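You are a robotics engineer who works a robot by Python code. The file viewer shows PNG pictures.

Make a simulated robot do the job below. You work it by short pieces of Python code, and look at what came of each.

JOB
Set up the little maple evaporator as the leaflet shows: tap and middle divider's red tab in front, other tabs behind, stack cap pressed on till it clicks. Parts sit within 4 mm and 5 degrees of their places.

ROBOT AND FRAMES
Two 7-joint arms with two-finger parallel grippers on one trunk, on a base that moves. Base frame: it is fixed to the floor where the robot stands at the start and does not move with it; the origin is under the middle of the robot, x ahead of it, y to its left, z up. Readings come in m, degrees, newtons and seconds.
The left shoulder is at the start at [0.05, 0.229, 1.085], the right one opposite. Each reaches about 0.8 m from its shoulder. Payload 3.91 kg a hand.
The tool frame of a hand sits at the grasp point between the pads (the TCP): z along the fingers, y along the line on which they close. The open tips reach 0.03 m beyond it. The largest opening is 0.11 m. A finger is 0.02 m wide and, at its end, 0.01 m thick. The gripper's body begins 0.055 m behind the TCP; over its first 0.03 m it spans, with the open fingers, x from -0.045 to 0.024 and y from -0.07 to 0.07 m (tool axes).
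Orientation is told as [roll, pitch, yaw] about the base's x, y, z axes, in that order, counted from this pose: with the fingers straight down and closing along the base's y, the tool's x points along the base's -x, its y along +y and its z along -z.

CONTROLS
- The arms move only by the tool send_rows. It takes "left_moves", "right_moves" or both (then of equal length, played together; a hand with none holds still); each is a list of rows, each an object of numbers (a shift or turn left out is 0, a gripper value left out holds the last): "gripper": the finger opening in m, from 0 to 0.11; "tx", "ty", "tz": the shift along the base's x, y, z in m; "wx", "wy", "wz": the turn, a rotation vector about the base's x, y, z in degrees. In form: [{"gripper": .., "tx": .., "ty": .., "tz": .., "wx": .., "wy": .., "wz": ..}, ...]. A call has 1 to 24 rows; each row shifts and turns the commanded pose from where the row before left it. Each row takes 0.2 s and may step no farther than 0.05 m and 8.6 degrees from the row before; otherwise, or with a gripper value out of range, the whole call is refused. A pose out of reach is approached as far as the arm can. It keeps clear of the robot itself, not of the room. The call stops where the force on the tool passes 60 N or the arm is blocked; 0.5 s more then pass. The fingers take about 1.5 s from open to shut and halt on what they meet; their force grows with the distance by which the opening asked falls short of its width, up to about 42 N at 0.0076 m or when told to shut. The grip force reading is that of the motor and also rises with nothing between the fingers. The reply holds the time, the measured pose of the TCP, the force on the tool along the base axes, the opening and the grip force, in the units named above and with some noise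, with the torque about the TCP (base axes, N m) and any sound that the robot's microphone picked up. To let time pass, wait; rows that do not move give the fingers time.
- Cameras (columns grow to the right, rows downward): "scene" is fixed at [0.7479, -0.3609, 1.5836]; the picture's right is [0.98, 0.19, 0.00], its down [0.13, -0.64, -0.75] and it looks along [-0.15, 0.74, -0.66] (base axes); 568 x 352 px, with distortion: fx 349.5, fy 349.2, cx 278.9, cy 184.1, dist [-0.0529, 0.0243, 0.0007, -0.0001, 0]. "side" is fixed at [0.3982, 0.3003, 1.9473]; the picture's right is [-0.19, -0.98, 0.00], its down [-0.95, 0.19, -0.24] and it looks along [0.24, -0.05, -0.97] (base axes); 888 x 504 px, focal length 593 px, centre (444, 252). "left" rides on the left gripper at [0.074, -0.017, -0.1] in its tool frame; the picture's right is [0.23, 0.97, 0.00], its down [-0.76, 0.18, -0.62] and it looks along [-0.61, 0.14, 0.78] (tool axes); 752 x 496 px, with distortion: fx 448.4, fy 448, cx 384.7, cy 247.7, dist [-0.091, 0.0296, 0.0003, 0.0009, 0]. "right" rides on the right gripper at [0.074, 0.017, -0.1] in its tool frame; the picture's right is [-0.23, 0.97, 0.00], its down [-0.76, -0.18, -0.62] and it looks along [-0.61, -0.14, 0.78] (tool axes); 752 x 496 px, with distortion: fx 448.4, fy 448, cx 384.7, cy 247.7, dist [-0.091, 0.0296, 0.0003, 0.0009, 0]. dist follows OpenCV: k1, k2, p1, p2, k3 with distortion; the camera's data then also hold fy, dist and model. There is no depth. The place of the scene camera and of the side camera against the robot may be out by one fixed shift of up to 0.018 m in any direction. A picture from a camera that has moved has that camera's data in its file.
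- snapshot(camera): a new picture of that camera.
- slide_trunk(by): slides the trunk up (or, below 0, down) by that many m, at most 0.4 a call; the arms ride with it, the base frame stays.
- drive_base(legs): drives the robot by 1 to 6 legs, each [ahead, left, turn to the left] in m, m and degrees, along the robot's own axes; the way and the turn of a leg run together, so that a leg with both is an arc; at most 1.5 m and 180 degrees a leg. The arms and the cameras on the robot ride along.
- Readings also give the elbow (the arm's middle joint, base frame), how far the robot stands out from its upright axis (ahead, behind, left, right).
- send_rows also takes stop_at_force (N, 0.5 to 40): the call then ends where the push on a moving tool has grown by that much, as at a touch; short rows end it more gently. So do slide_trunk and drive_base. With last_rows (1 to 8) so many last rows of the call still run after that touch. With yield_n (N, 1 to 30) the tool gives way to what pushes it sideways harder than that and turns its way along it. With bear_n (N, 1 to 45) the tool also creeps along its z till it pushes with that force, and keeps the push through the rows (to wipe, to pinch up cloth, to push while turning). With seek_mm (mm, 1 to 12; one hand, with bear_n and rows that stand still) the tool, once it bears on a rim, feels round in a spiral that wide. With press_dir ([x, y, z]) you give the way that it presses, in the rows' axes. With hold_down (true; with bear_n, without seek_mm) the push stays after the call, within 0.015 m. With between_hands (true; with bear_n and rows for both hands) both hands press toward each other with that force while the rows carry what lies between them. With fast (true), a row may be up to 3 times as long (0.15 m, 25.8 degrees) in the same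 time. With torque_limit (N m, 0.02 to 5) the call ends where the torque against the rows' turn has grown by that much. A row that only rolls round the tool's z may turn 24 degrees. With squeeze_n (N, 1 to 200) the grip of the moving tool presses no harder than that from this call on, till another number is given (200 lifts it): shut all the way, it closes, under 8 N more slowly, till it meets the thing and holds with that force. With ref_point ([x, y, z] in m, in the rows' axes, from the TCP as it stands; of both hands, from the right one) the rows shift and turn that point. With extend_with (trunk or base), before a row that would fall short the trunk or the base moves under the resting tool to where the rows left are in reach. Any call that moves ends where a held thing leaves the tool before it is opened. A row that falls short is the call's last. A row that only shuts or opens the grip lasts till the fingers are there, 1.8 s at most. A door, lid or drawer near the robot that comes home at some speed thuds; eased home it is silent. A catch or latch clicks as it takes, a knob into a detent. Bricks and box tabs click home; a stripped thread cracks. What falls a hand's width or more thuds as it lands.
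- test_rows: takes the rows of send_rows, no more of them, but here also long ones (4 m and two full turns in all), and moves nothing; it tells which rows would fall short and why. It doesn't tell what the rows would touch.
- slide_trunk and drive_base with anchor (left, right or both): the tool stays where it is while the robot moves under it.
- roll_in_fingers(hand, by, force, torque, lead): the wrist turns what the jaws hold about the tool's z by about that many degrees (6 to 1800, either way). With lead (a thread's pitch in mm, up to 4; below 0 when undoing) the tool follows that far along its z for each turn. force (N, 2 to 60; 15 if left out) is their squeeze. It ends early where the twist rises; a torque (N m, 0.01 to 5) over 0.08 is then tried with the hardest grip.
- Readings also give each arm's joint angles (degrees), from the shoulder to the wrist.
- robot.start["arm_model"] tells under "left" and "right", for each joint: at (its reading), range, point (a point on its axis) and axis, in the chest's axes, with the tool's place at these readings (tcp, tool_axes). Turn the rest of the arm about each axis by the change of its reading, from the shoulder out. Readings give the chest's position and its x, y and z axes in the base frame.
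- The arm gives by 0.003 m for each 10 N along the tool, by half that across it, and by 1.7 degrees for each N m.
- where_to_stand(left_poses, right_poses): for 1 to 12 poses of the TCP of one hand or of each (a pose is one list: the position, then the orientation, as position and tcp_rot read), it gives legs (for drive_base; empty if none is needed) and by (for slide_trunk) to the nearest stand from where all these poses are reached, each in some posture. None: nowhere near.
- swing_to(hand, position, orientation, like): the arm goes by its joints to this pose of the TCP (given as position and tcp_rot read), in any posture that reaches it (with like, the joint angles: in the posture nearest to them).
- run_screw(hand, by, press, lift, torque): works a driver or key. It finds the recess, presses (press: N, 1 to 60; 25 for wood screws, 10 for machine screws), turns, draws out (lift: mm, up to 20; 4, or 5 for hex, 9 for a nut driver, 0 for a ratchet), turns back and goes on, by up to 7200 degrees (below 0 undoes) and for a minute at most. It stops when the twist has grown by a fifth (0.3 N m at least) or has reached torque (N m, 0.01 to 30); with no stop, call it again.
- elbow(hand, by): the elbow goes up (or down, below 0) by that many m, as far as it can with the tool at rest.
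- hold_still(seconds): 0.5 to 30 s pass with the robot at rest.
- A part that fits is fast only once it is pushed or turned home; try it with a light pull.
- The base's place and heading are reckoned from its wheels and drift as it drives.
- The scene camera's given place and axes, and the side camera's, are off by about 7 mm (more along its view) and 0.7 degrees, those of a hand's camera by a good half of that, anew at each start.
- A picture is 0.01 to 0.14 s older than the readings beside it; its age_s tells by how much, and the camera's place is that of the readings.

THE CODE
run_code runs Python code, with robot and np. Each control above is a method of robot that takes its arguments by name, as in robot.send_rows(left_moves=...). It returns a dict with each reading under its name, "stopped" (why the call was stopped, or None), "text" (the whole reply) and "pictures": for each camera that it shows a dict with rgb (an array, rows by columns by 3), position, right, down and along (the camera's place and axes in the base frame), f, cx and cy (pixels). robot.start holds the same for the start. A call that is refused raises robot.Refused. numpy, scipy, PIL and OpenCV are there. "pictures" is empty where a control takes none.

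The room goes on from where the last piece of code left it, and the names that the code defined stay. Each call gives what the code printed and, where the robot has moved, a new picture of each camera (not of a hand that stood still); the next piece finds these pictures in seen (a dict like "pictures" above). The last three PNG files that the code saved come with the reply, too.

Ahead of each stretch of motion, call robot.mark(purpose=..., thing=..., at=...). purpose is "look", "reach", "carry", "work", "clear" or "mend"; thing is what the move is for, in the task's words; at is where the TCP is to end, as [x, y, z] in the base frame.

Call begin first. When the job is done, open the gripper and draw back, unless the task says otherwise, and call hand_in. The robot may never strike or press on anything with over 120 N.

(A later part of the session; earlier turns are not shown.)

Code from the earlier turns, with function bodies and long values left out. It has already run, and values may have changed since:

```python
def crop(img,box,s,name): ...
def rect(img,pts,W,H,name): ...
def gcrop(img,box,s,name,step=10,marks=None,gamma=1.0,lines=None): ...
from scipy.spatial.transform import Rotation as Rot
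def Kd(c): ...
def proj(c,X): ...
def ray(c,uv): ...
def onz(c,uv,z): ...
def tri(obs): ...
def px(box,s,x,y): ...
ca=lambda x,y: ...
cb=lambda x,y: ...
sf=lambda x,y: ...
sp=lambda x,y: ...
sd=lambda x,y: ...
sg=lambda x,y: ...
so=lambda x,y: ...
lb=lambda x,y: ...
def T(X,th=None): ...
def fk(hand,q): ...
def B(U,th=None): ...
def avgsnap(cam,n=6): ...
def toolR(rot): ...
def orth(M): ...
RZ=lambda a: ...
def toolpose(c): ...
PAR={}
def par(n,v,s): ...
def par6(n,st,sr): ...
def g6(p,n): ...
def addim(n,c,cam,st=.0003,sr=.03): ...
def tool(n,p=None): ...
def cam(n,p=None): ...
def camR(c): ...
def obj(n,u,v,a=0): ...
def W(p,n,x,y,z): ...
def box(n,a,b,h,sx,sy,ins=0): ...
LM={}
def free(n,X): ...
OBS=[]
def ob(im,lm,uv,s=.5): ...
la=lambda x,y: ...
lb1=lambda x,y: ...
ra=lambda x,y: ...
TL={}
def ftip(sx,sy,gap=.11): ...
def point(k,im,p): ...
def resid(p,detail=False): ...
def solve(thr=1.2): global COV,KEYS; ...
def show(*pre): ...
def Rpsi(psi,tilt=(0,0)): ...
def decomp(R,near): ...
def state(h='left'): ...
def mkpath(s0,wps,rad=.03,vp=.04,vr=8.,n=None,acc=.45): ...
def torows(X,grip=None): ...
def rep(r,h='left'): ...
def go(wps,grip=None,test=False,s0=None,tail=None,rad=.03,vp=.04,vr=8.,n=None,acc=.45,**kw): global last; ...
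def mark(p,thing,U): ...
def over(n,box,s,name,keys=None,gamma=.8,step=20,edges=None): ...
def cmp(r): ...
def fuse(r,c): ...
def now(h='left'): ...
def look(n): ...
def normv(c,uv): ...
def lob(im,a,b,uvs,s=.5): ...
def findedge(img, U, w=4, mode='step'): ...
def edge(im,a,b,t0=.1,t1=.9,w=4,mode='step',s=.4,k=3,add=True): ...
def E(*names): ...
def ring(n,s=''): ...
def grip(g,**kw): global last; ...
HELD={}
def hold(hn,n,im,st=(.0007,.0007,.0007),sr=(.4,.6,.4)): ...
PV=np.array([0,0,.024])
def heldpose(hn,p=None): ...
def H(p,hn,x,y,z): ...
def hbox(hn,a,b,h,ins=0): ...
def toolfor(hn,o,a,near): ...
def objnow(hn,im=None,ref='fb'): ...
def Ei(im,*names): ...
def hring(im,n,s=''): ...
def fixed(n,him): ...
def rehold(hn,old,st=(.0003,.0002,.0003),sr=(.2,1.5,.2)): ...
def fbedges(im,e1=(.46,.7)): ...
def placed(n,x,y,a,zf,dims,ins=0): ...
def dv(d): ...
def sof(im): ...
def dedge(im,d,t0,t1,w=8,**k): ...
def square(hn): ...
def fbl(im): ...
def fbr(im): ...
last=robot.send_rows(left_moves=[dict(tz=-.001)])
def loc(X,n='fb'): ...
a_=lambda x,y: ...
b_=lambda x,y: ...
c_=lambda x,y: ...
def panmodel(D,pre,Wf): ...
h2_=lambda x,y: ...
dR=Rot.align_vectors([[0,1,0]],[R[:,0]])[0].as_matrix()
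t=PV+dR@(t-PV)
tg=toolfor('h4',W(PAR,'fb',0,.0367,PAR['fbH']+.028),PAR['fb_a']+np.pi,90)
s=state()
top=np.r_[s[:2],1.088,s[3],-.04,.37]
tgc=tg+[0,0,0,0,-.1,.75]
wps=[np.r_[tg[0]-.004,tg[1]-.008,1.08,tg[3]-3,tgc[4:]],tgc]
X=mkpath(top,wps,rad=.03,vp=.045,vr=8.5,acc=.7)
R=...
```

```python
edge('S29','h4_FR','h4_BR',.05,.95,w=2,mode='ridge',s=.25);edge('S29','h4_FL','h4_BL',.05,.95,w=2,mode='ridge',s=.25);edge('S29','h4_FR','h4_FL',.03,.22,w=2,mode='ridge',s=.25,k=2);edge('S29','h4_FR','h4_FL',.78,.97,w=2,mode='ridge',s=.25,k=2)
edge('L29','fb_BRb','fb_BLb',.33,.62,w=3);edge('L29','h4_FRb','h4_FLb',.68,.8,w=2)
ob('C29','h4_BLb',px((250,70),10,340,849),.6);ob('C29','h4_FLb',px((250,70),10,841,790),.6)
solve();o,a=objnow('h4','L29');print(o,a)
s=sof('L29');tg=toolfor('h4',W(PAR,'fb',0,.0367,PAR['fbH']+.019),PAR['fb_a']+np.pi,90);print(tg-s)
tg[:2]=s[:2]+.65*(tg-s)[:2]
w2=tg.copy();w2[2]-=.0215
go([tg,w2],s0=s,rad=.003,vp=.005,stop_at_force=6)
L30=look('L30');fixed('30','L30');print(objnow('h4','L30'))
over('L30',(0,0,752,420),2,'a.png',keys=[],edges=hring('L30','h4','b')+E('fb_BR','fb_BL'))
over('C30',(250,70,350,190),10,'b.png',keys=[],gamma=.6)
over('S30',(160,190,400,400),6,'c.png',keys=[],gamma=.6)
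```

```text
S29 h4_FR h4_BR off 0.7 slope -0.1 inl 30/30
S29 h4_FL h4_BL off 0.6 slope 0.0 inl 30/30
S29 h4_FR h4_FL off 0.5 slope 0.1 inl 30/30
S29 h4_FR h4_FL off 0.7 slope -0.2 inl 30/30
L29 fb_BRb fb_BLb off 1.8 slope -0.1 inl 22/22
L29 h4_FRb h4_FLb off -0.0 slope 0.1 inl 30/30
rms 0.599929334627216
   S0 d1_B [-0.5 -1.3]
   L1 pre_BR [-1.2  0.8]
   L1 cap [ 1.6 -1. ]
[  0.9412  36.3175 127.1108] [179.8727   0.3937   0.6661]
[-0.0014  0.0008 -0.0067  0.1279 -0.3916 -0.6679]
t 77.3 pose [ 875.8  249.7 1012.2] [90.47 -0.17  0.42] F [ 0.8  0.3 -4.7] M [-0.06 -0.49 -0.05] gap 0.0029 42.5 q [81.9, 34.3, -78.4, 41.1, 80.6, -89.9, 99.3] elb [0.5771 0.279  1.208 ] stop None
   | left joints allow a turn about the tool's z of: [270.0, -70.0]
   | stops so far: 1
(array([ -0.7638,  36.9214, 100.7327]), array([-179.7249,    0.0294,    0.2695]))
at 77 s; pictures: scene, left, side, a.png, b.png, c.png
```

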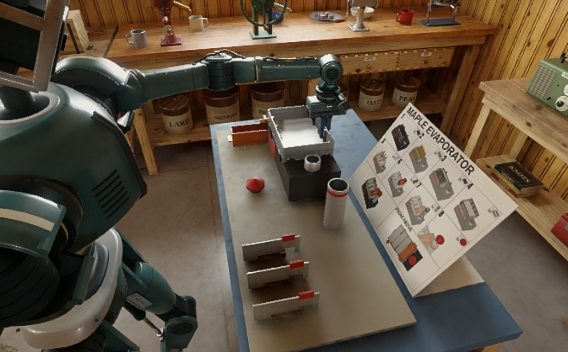

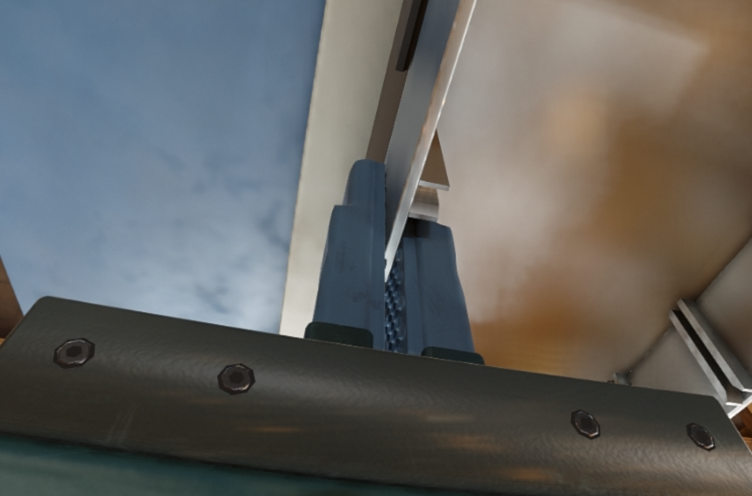

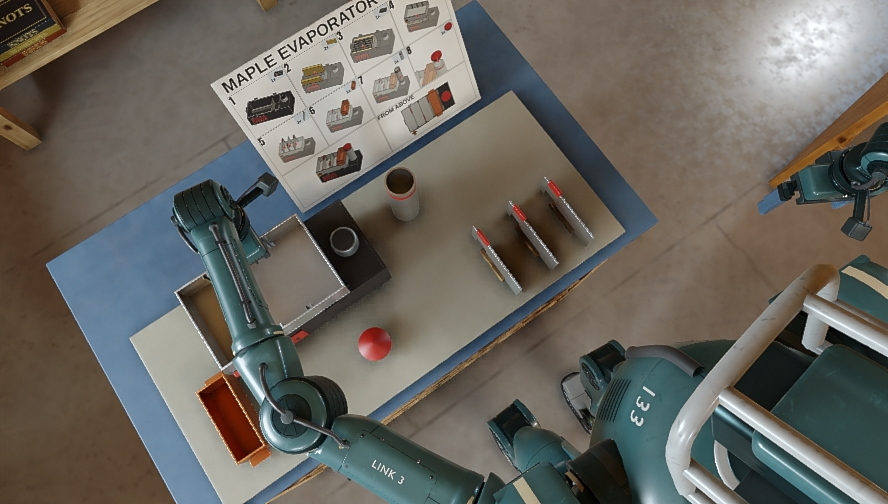

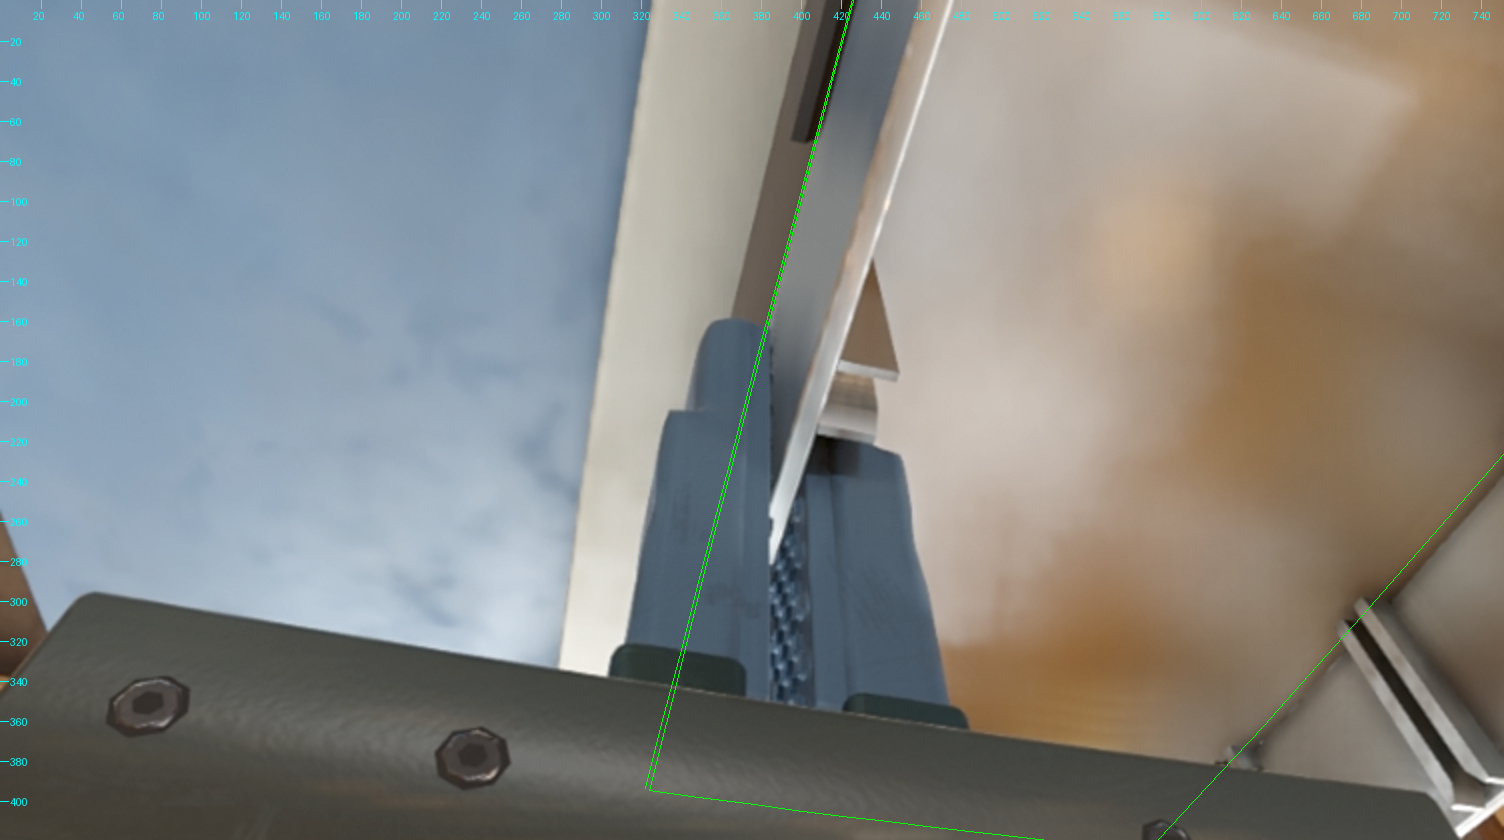

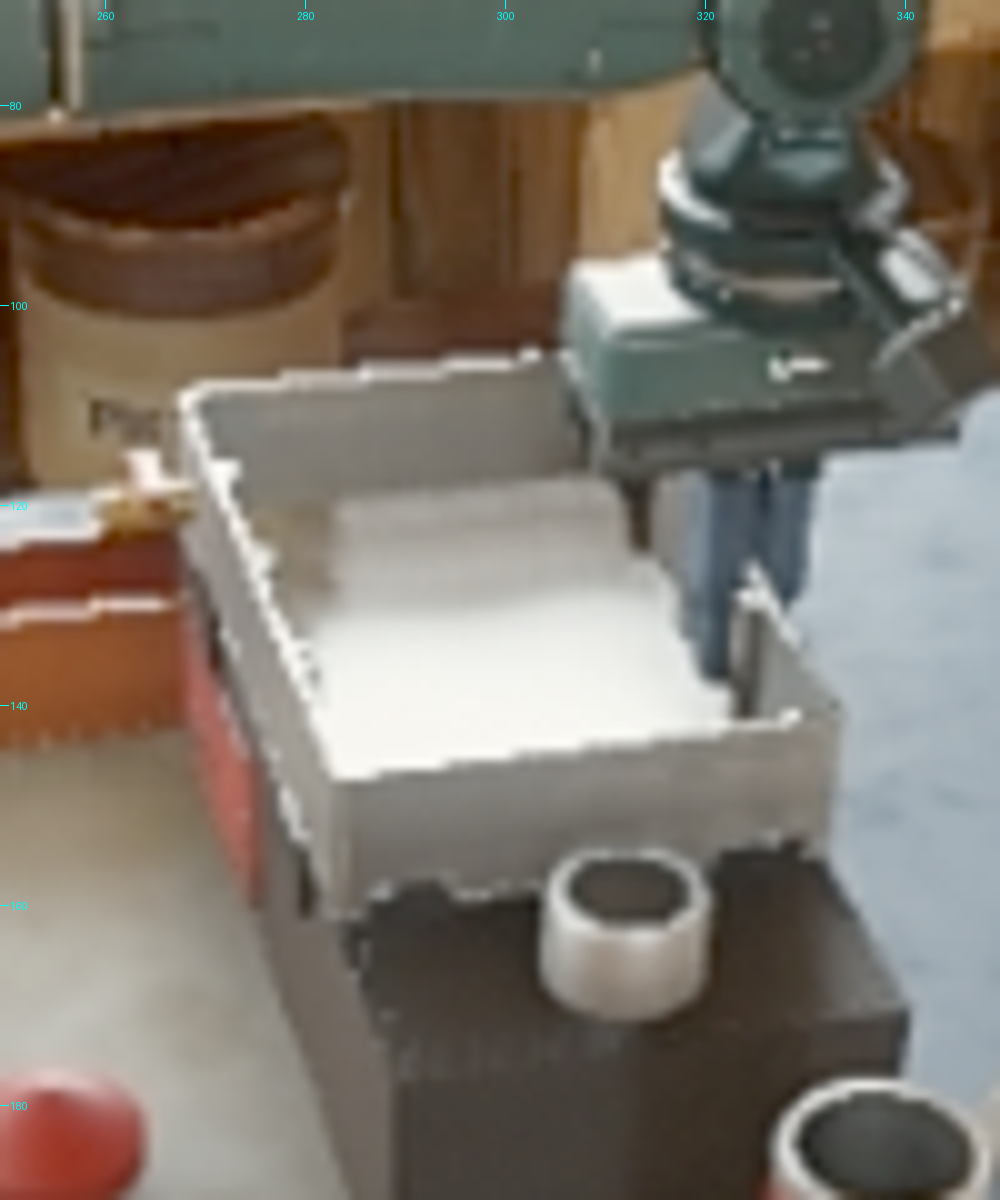

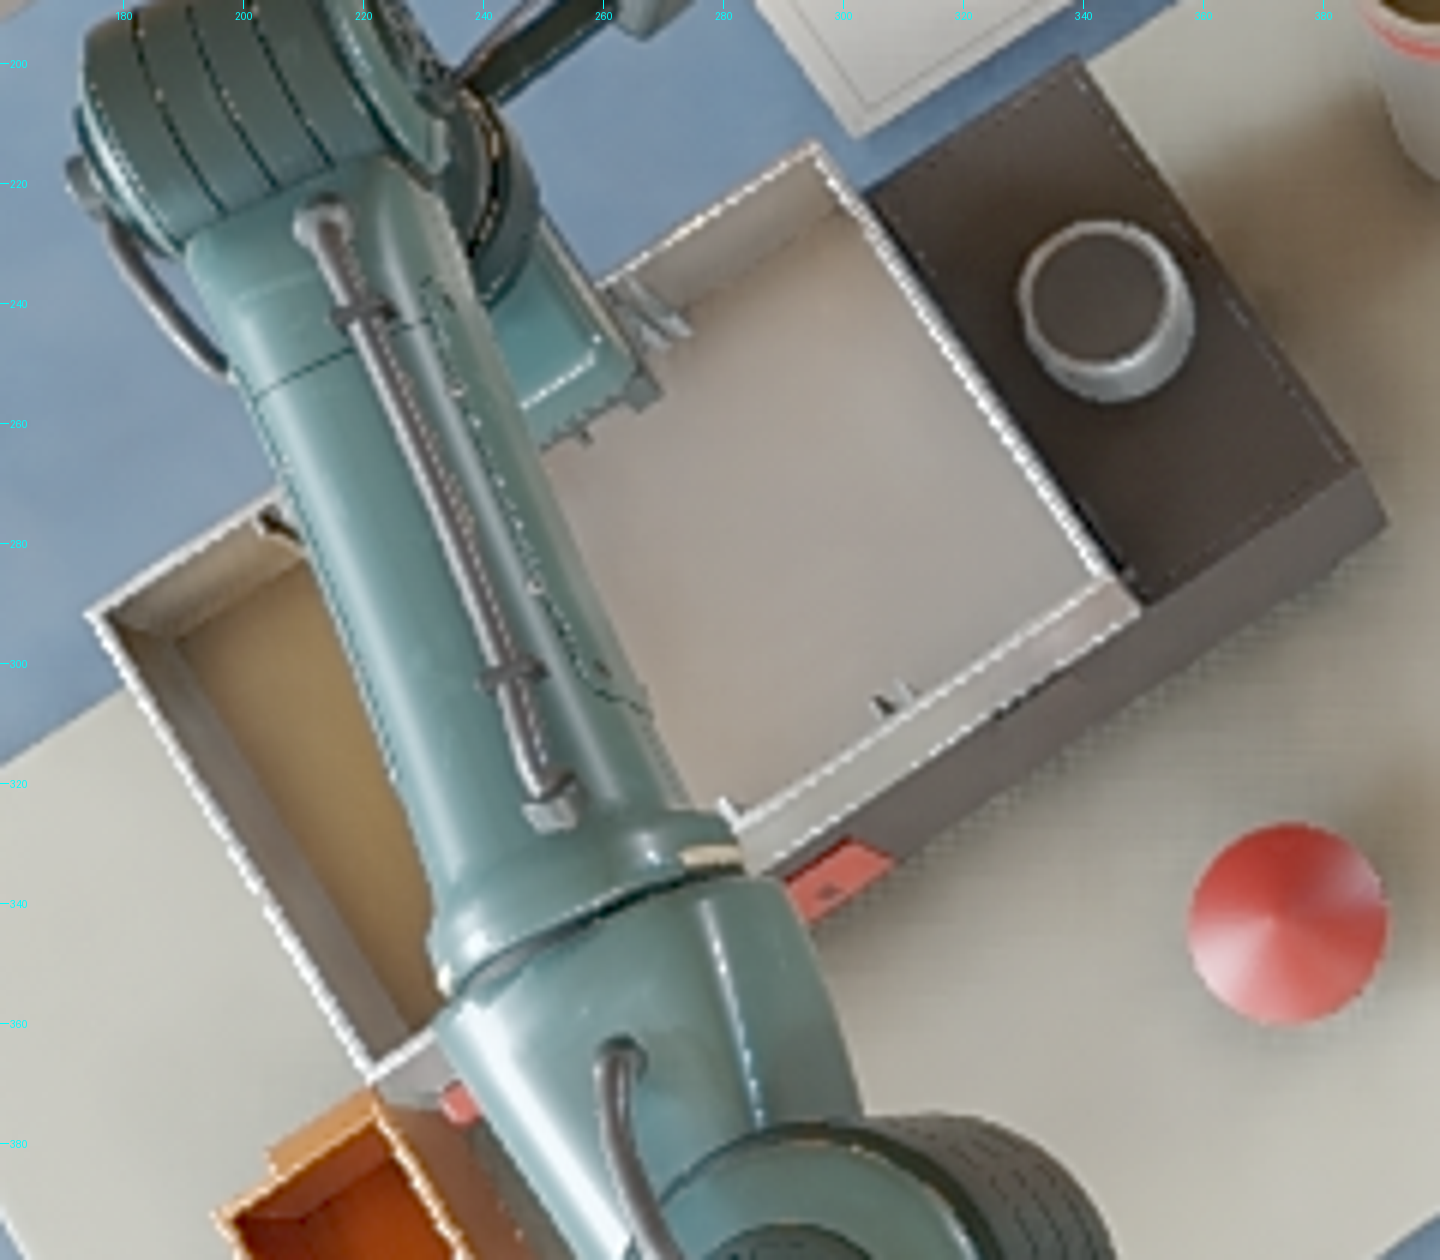

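```python
s=state();go([s+[.0003,0,-.0016,-.15,0,-.2]],s0=s,vp=.004,stop_at_force=8)
mark('clear','pan',state()+[0,0,.08,0,0,0]);grip(.018)
L31=look('L31');fixed('31','L31')
par('pp_x',0,.002);par('pp_y',.0367,.002);par('pp_a',0,np.radians(1));par('pp_z',0,.0003)
def Wpp(p,x,y,z):
    c,s=-np.cos(p['pp_a']),-np.sin(p['pp_a']); return W(p,'fb',p['pp_x']+c*x-s*y,p['pp_y']+s*x+c*y,p['fbH']+p['pp_z']+z)
panmodel(LM,'pp',Wpp)
over('L31',(0,0,752,420),2,'a.png',keys=['pps'],edges=ring('ppo')+ring('ppi'))
over('C31',(250,70,350,190),10,'b.png',keys=[],gamma=.6,edges=ring('ppo'))
```

```text
t 77.8 pose [ 875.8  249.9 1011.9] [90.53 -0.1   0.39] F [-1.7 -1.1 -1.7] M [ 0.33 -0.4   0.06] gap 0.0029 41.6 q [81.8, 34.2, -78.4, 40.8, 80.5, -89.8, 99.2] elb [0.5771 0.279  1.208 ] stop None
   | left joints allow a turn about the tool's z of: [270.0, -70.0]
   | stops so far: 1
t 79.7 pose [ 877.2  249.7 1011.3] [90.47 -0.58  0.46] F [-0.1 -0.9 -0.2] M [ 0.02 -0.01  0.02] gap 0.0178 0.1 q [81.8, 33.6, -78.1, 39.6, 80.7, -89.7, 98.5] elb [0.5766 0.2726 1.2051] stop None
   | left_mean force: [-0.15, 0.01, -0.67]
   | right_mean force: [-0.16, -0.04, 0.0]
   | left joints allow a turn about the tool's z of: [270.0, -70.0]
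   | stops so far: 1
at 80 s; pictures: scene, left, side, a.png, b.png
```

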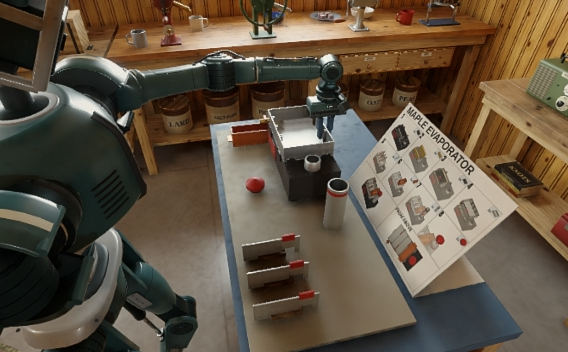

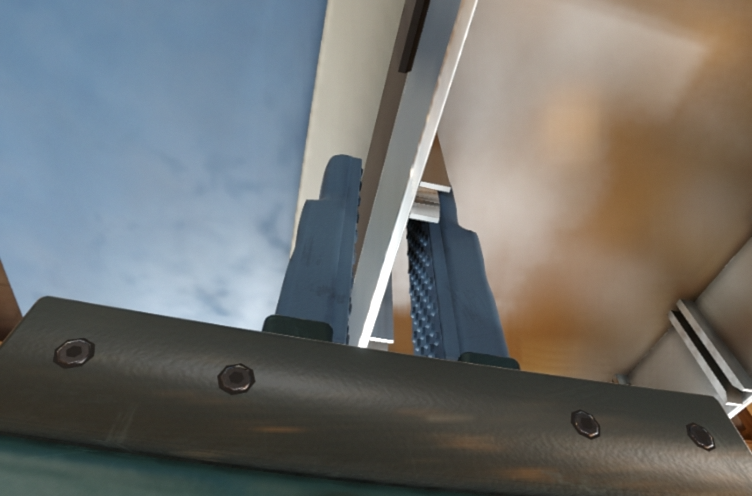

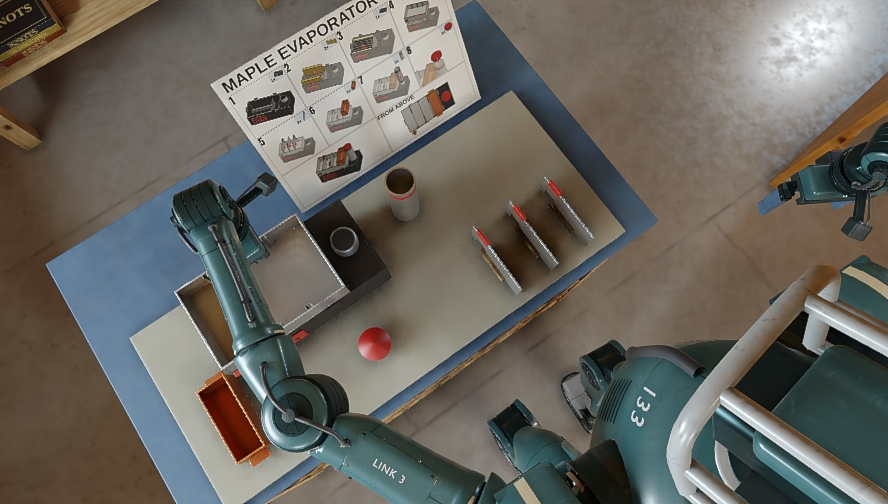

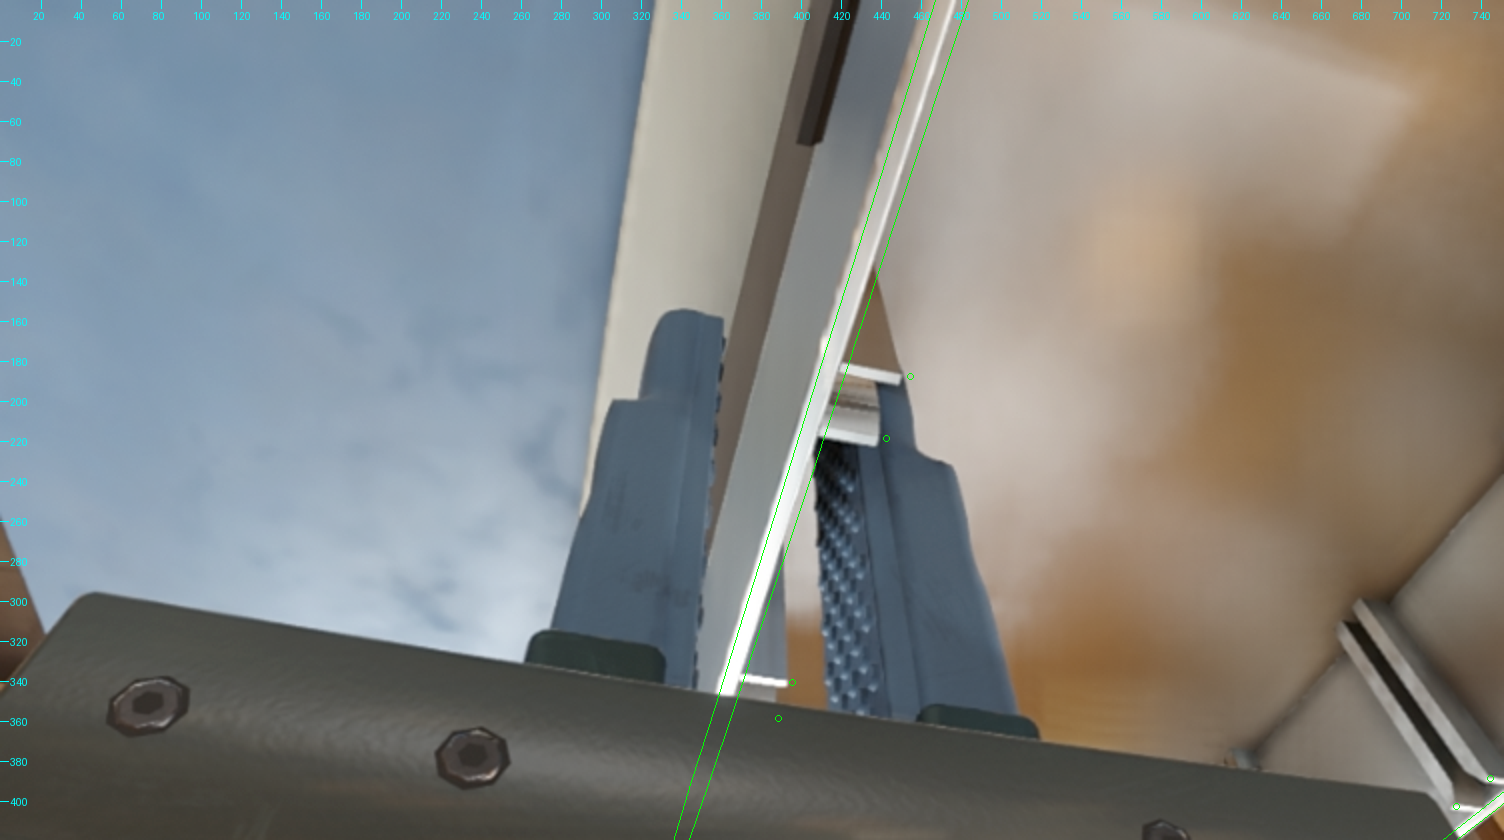

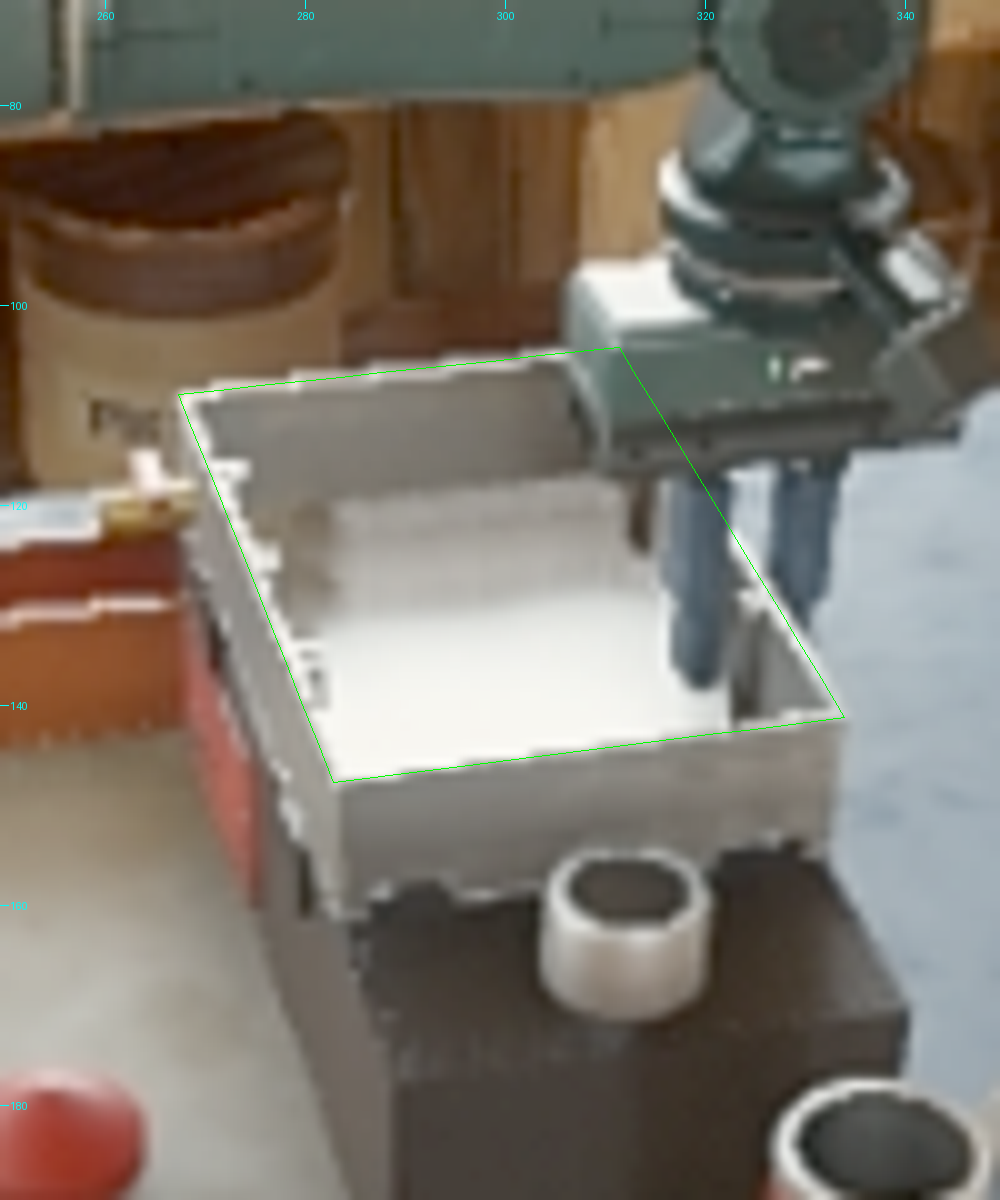

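```python
ob('L31','pps2_FL',h2_(901,380),.8);ob('L31','pps2_FR',h2_(878,441),.8);ob('L31','pps1_FL',h2_(787,684),.8);ob('L31','pps1_BR',h2_(1452,805),1);edge('L31','fb_BRb','fb_BLb',.33,.62,w=4)
def go2(wps,s0,slow=0,dz=.004,**kw):
    # path whose last few rows are a slow upright descent; returns the commanded end pose
    global CMD
    wps=[np.r_[w,np.zeros(6-len(w))] for w in wps]; end=wps[-1].copy(); wps[-1][2]+=slow*dz
    go(wps,s0=s0,tail=[dict(tz=-dz)]*slow,**kw)
    if not kw.get('test'):
        CMD=end
        if last['stopped']: CMD[2]=state()[2]
        print('cmd',np.round(CMD[:3]*1000,1),np.round(CMD[3:],2))
g5=W(PAR,'d1',0,0,PAR['dH']+.006);psi5=np.degrees(PAR['d1_a'])
s=sof('L31')
wps=[np.r_[s[:2],1.10,s[3]],[g5[0]+.01,g5[1]+.02,1.075,psi5+3],[g5[0],g5[1],g5[2]+.042,psi5]]
mark('reach','first divider',g5)
go2(wps,s,slow=2,rad=[.045,.06],grip={4:.04},vp=.046)
L32=look('L32');fixed('32','L32')
def dv(d): return ring(d)+E(d+'_BR',d+'_BRb',d+'_FRb',d+'_FR')
over('L32',(0,0,752,420),2,'a.png',keys=[],gamma=.7,edges=dv('d1')+dv('d2'))
over('S32',(160,190,400,400),6,'c.png',keys=['pps'],gamma=.7,edges=ring('ppo'))
```

```text
L31 fb_BRb fb_BLb off 0.4 slope 0.1 inl 23/23
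t 83.7 pose [642.7 -82.1 976.8] [-0.08 -0.17 -0.12] F [ 0.  -0.4  0.2] M [ 0.01 -0.02  0.  ] gap 0.0401 0.1 q [75.0, 22.1, -86.8, 104.5, 75.8, -90.9, 84.5] elb [0.5939 0.2138 1.1635] stop None
   | left joints allow a turn about the tool's z of: [250.0, -100.0]
   | stops so far: 1
cmd [644.2 -82.9 979.3] [0.12 0.   0.  ]
at 84 s; pictures: scene, left, side, a.png, c.png
```

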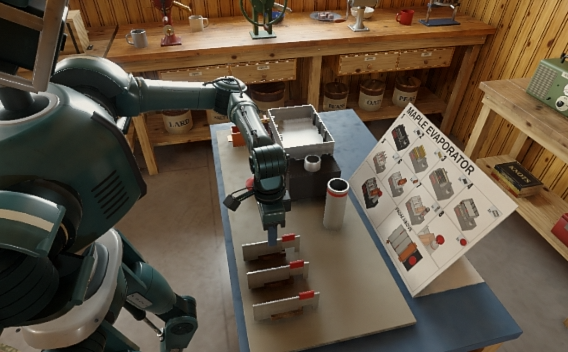

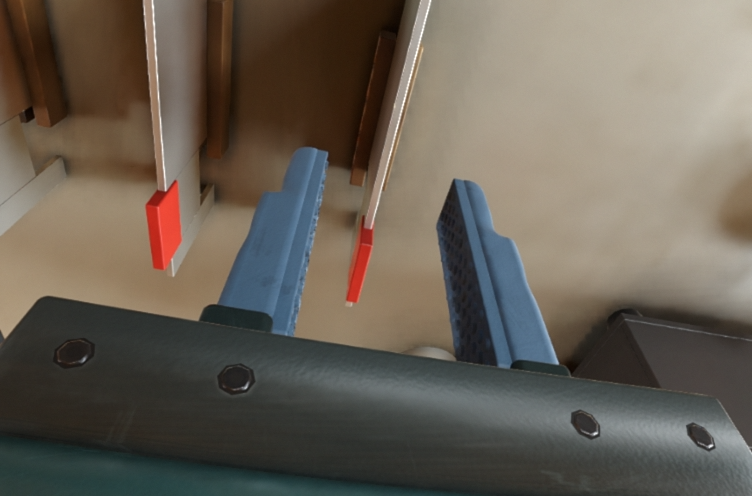

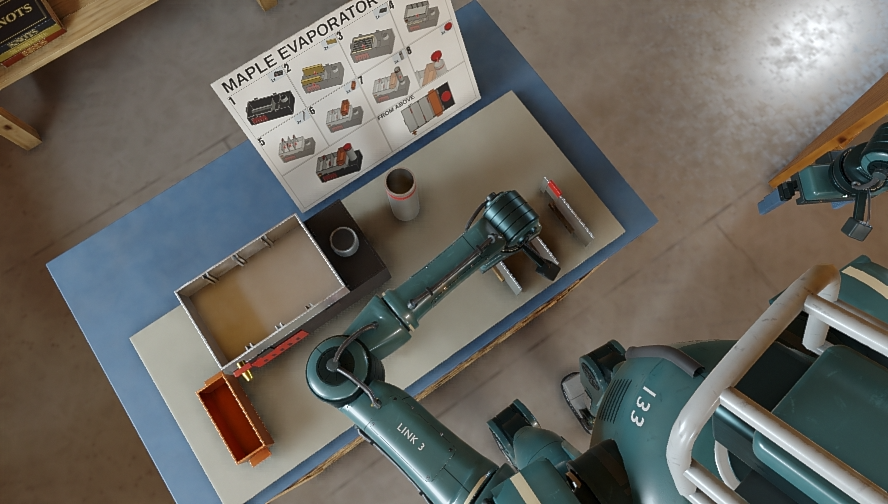

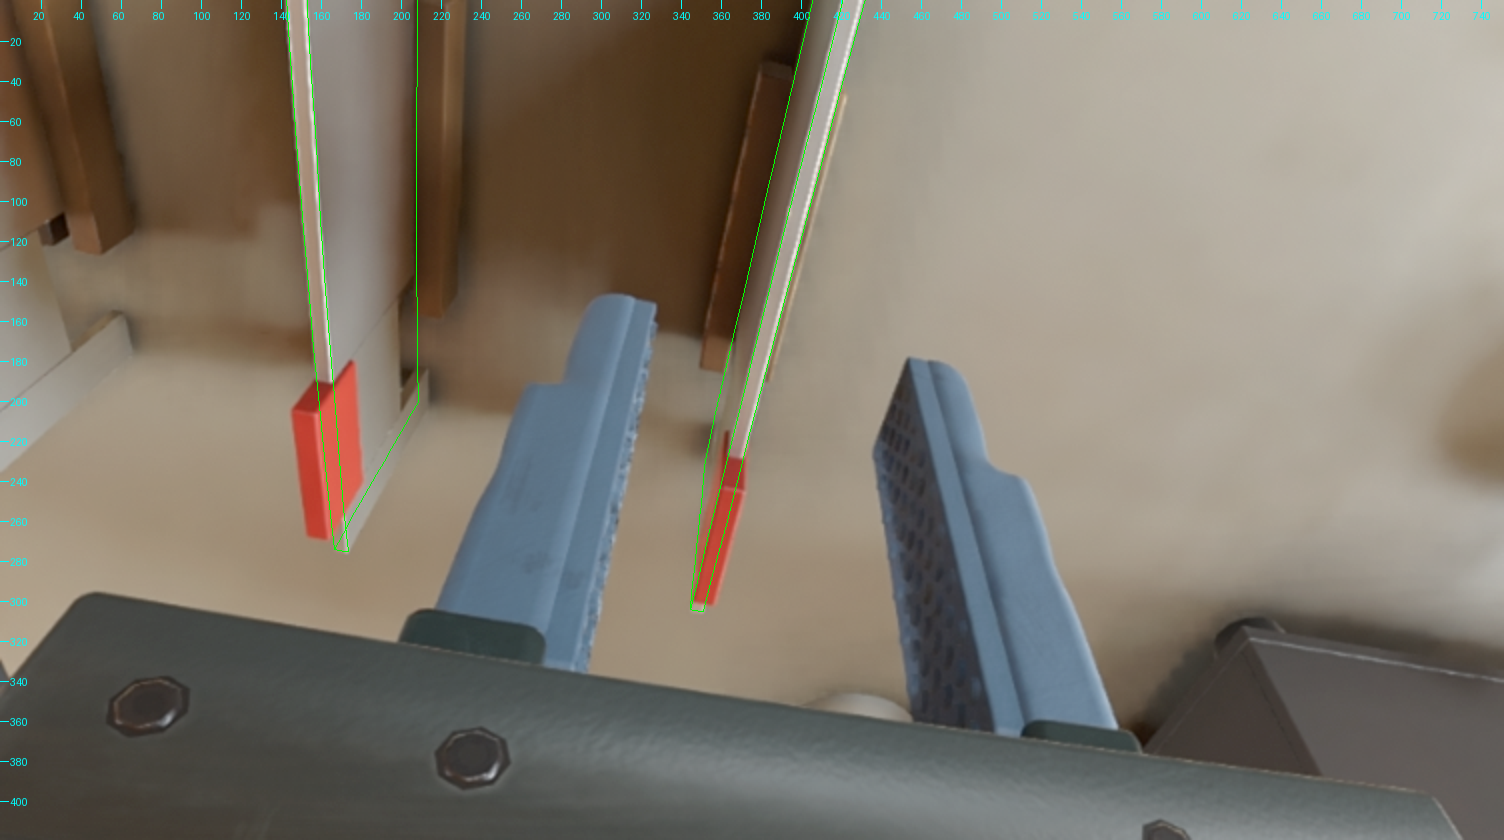

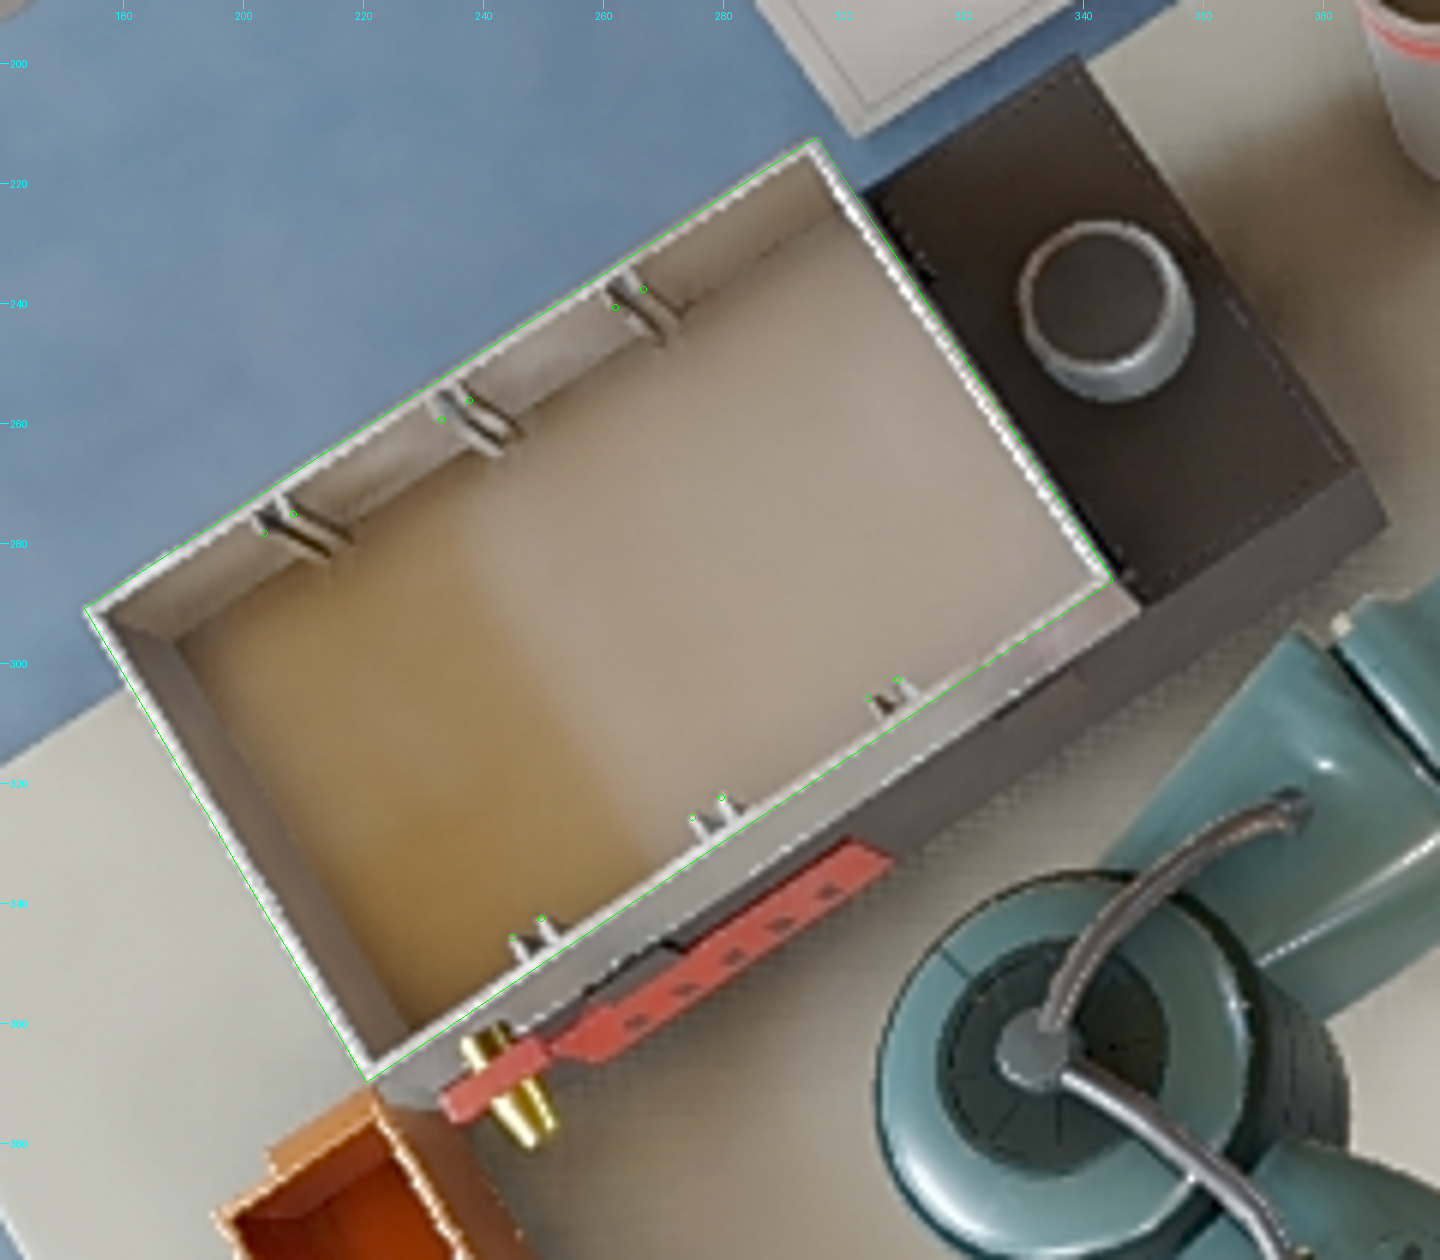

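```python
def pprim(im,s=.3):
    for a,b in(('FR','BR'),('FL','BL'),('FR','FL'),('BR','BL')): edge(im,'pp_'+a,'pp_'+b,.05,.95,w=1.5,mode='ridge',s=s)
pprim('S32')
dedge('L32','d1',.15,.68,w=3);dedge('L32','d2',.2,.68,w=3);edge('L32','d1_BR','d1_BL',.3,.7,w=2,k=1);edge('L32','d2_BR','d2_BL',.3,.7,w=2,k=1)
solve();show('pp','d1','d2','dL','imL32')
g5=W(PAR,'d1',0,0,PAR['dH']+.005);psi5=np.degrees(PAR['d1_a'])
s=.5*(sof('L32')+CMD);print(sof('L32'),CMD)
go2([[*g5,psi5]],s,slow=2,vp=.018)
L33=look('L33')
over('L33',(0,0,752,420),2,'a.png',keys=[],gamma=.7,edges=dv('d1')+dv('d2'))
gcrop(L32['rgb'],(130,160,400,320),5.5,'b.png',step=10)
gcrop(L33['rgb'],(290,150,440,360),6,'c.png',step=10)
```

```text
S32 pp_FR pp_BR off 0.3 slope -0.4 inl 30/30
S32 pp_FL pp_BL off 0.5 slope -0.5 inl 30/30
S32 pp_FR pp_FL off 0.0 slope -0.0 inl 30/30
S32 pp_BR pp_BL off 0.1 slope -0.3 inl 30/30
L32 d1_FR d1_BR off 0.7 slope -0.6 inl 30/30
L32 d1_FL d1_BL off 0.2 slope -0.8 inl 30/30
L32 d2_FR d2_BR off 0.4 slope -0.3 inl 28/28
L32 d2_FL d2_BL off -0.1 slope -0.6 inl 28/28
L32 d1_BR d1_BL off 1.2 slope -0.1 inl 30/30
L32 d2_BR d2_BL off 0.9 slope 0.0 inl 30/30
rms 0.5964375618683806
   S0 d1_B [-0.5 -1.3]
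   L1 pre_BR [-1.3  0.8]
   L1 cap [ 1.6 -1. ]
d1_u=644.29±0.26 d1_v=-83.01±0.22 d1_a=0.25±0.10 d2_u=644.55±0.27 d2_v=-162.95±0.20 d2_a=0.22±0.07 dL=141.88±0.28 pp_x=0.25±0.19 pp_y=37.37±0.25 pp_a=0.19±0.10 pp_z=-0.16±0.26 imL32_t0=-0.32±0.36 imL32_r0=-0.00±0.05 imL32_t1=-0.02±0.21 imL32_r1=0.00±0.05 imL32_t2=-0.22±0.33 imL32_r2=-0.02±0.05
[ 0.6424 -0.0821  0.9766 -0.0932 -0.1758 -0.1158] [ 0.6442 -0.0829  0.9793  0.1225  0.      0.    ]
t 85.3 pose [643.8 -83.7 936.1] [-0.09 -0.19 -0.12] F [-0.2  0.5 -0.4] M [ 0.01 -0.03 -0.01] gap 0.0401 0.1 q [71.1, 21.4, -89.4, 101.6, 71.4, -87.2, 83.1] elb [0.589  0.2115 1.1424] stop None
   | left joints allow a turn about the tool's z of: [260.0, -100.0]
   | stops so far: 1
cmd [644.3 -83.  936.1] [0.25 0.   0.  ]
at 85 s; pictures: scene, left, side, a.png, b.png, c.png
```

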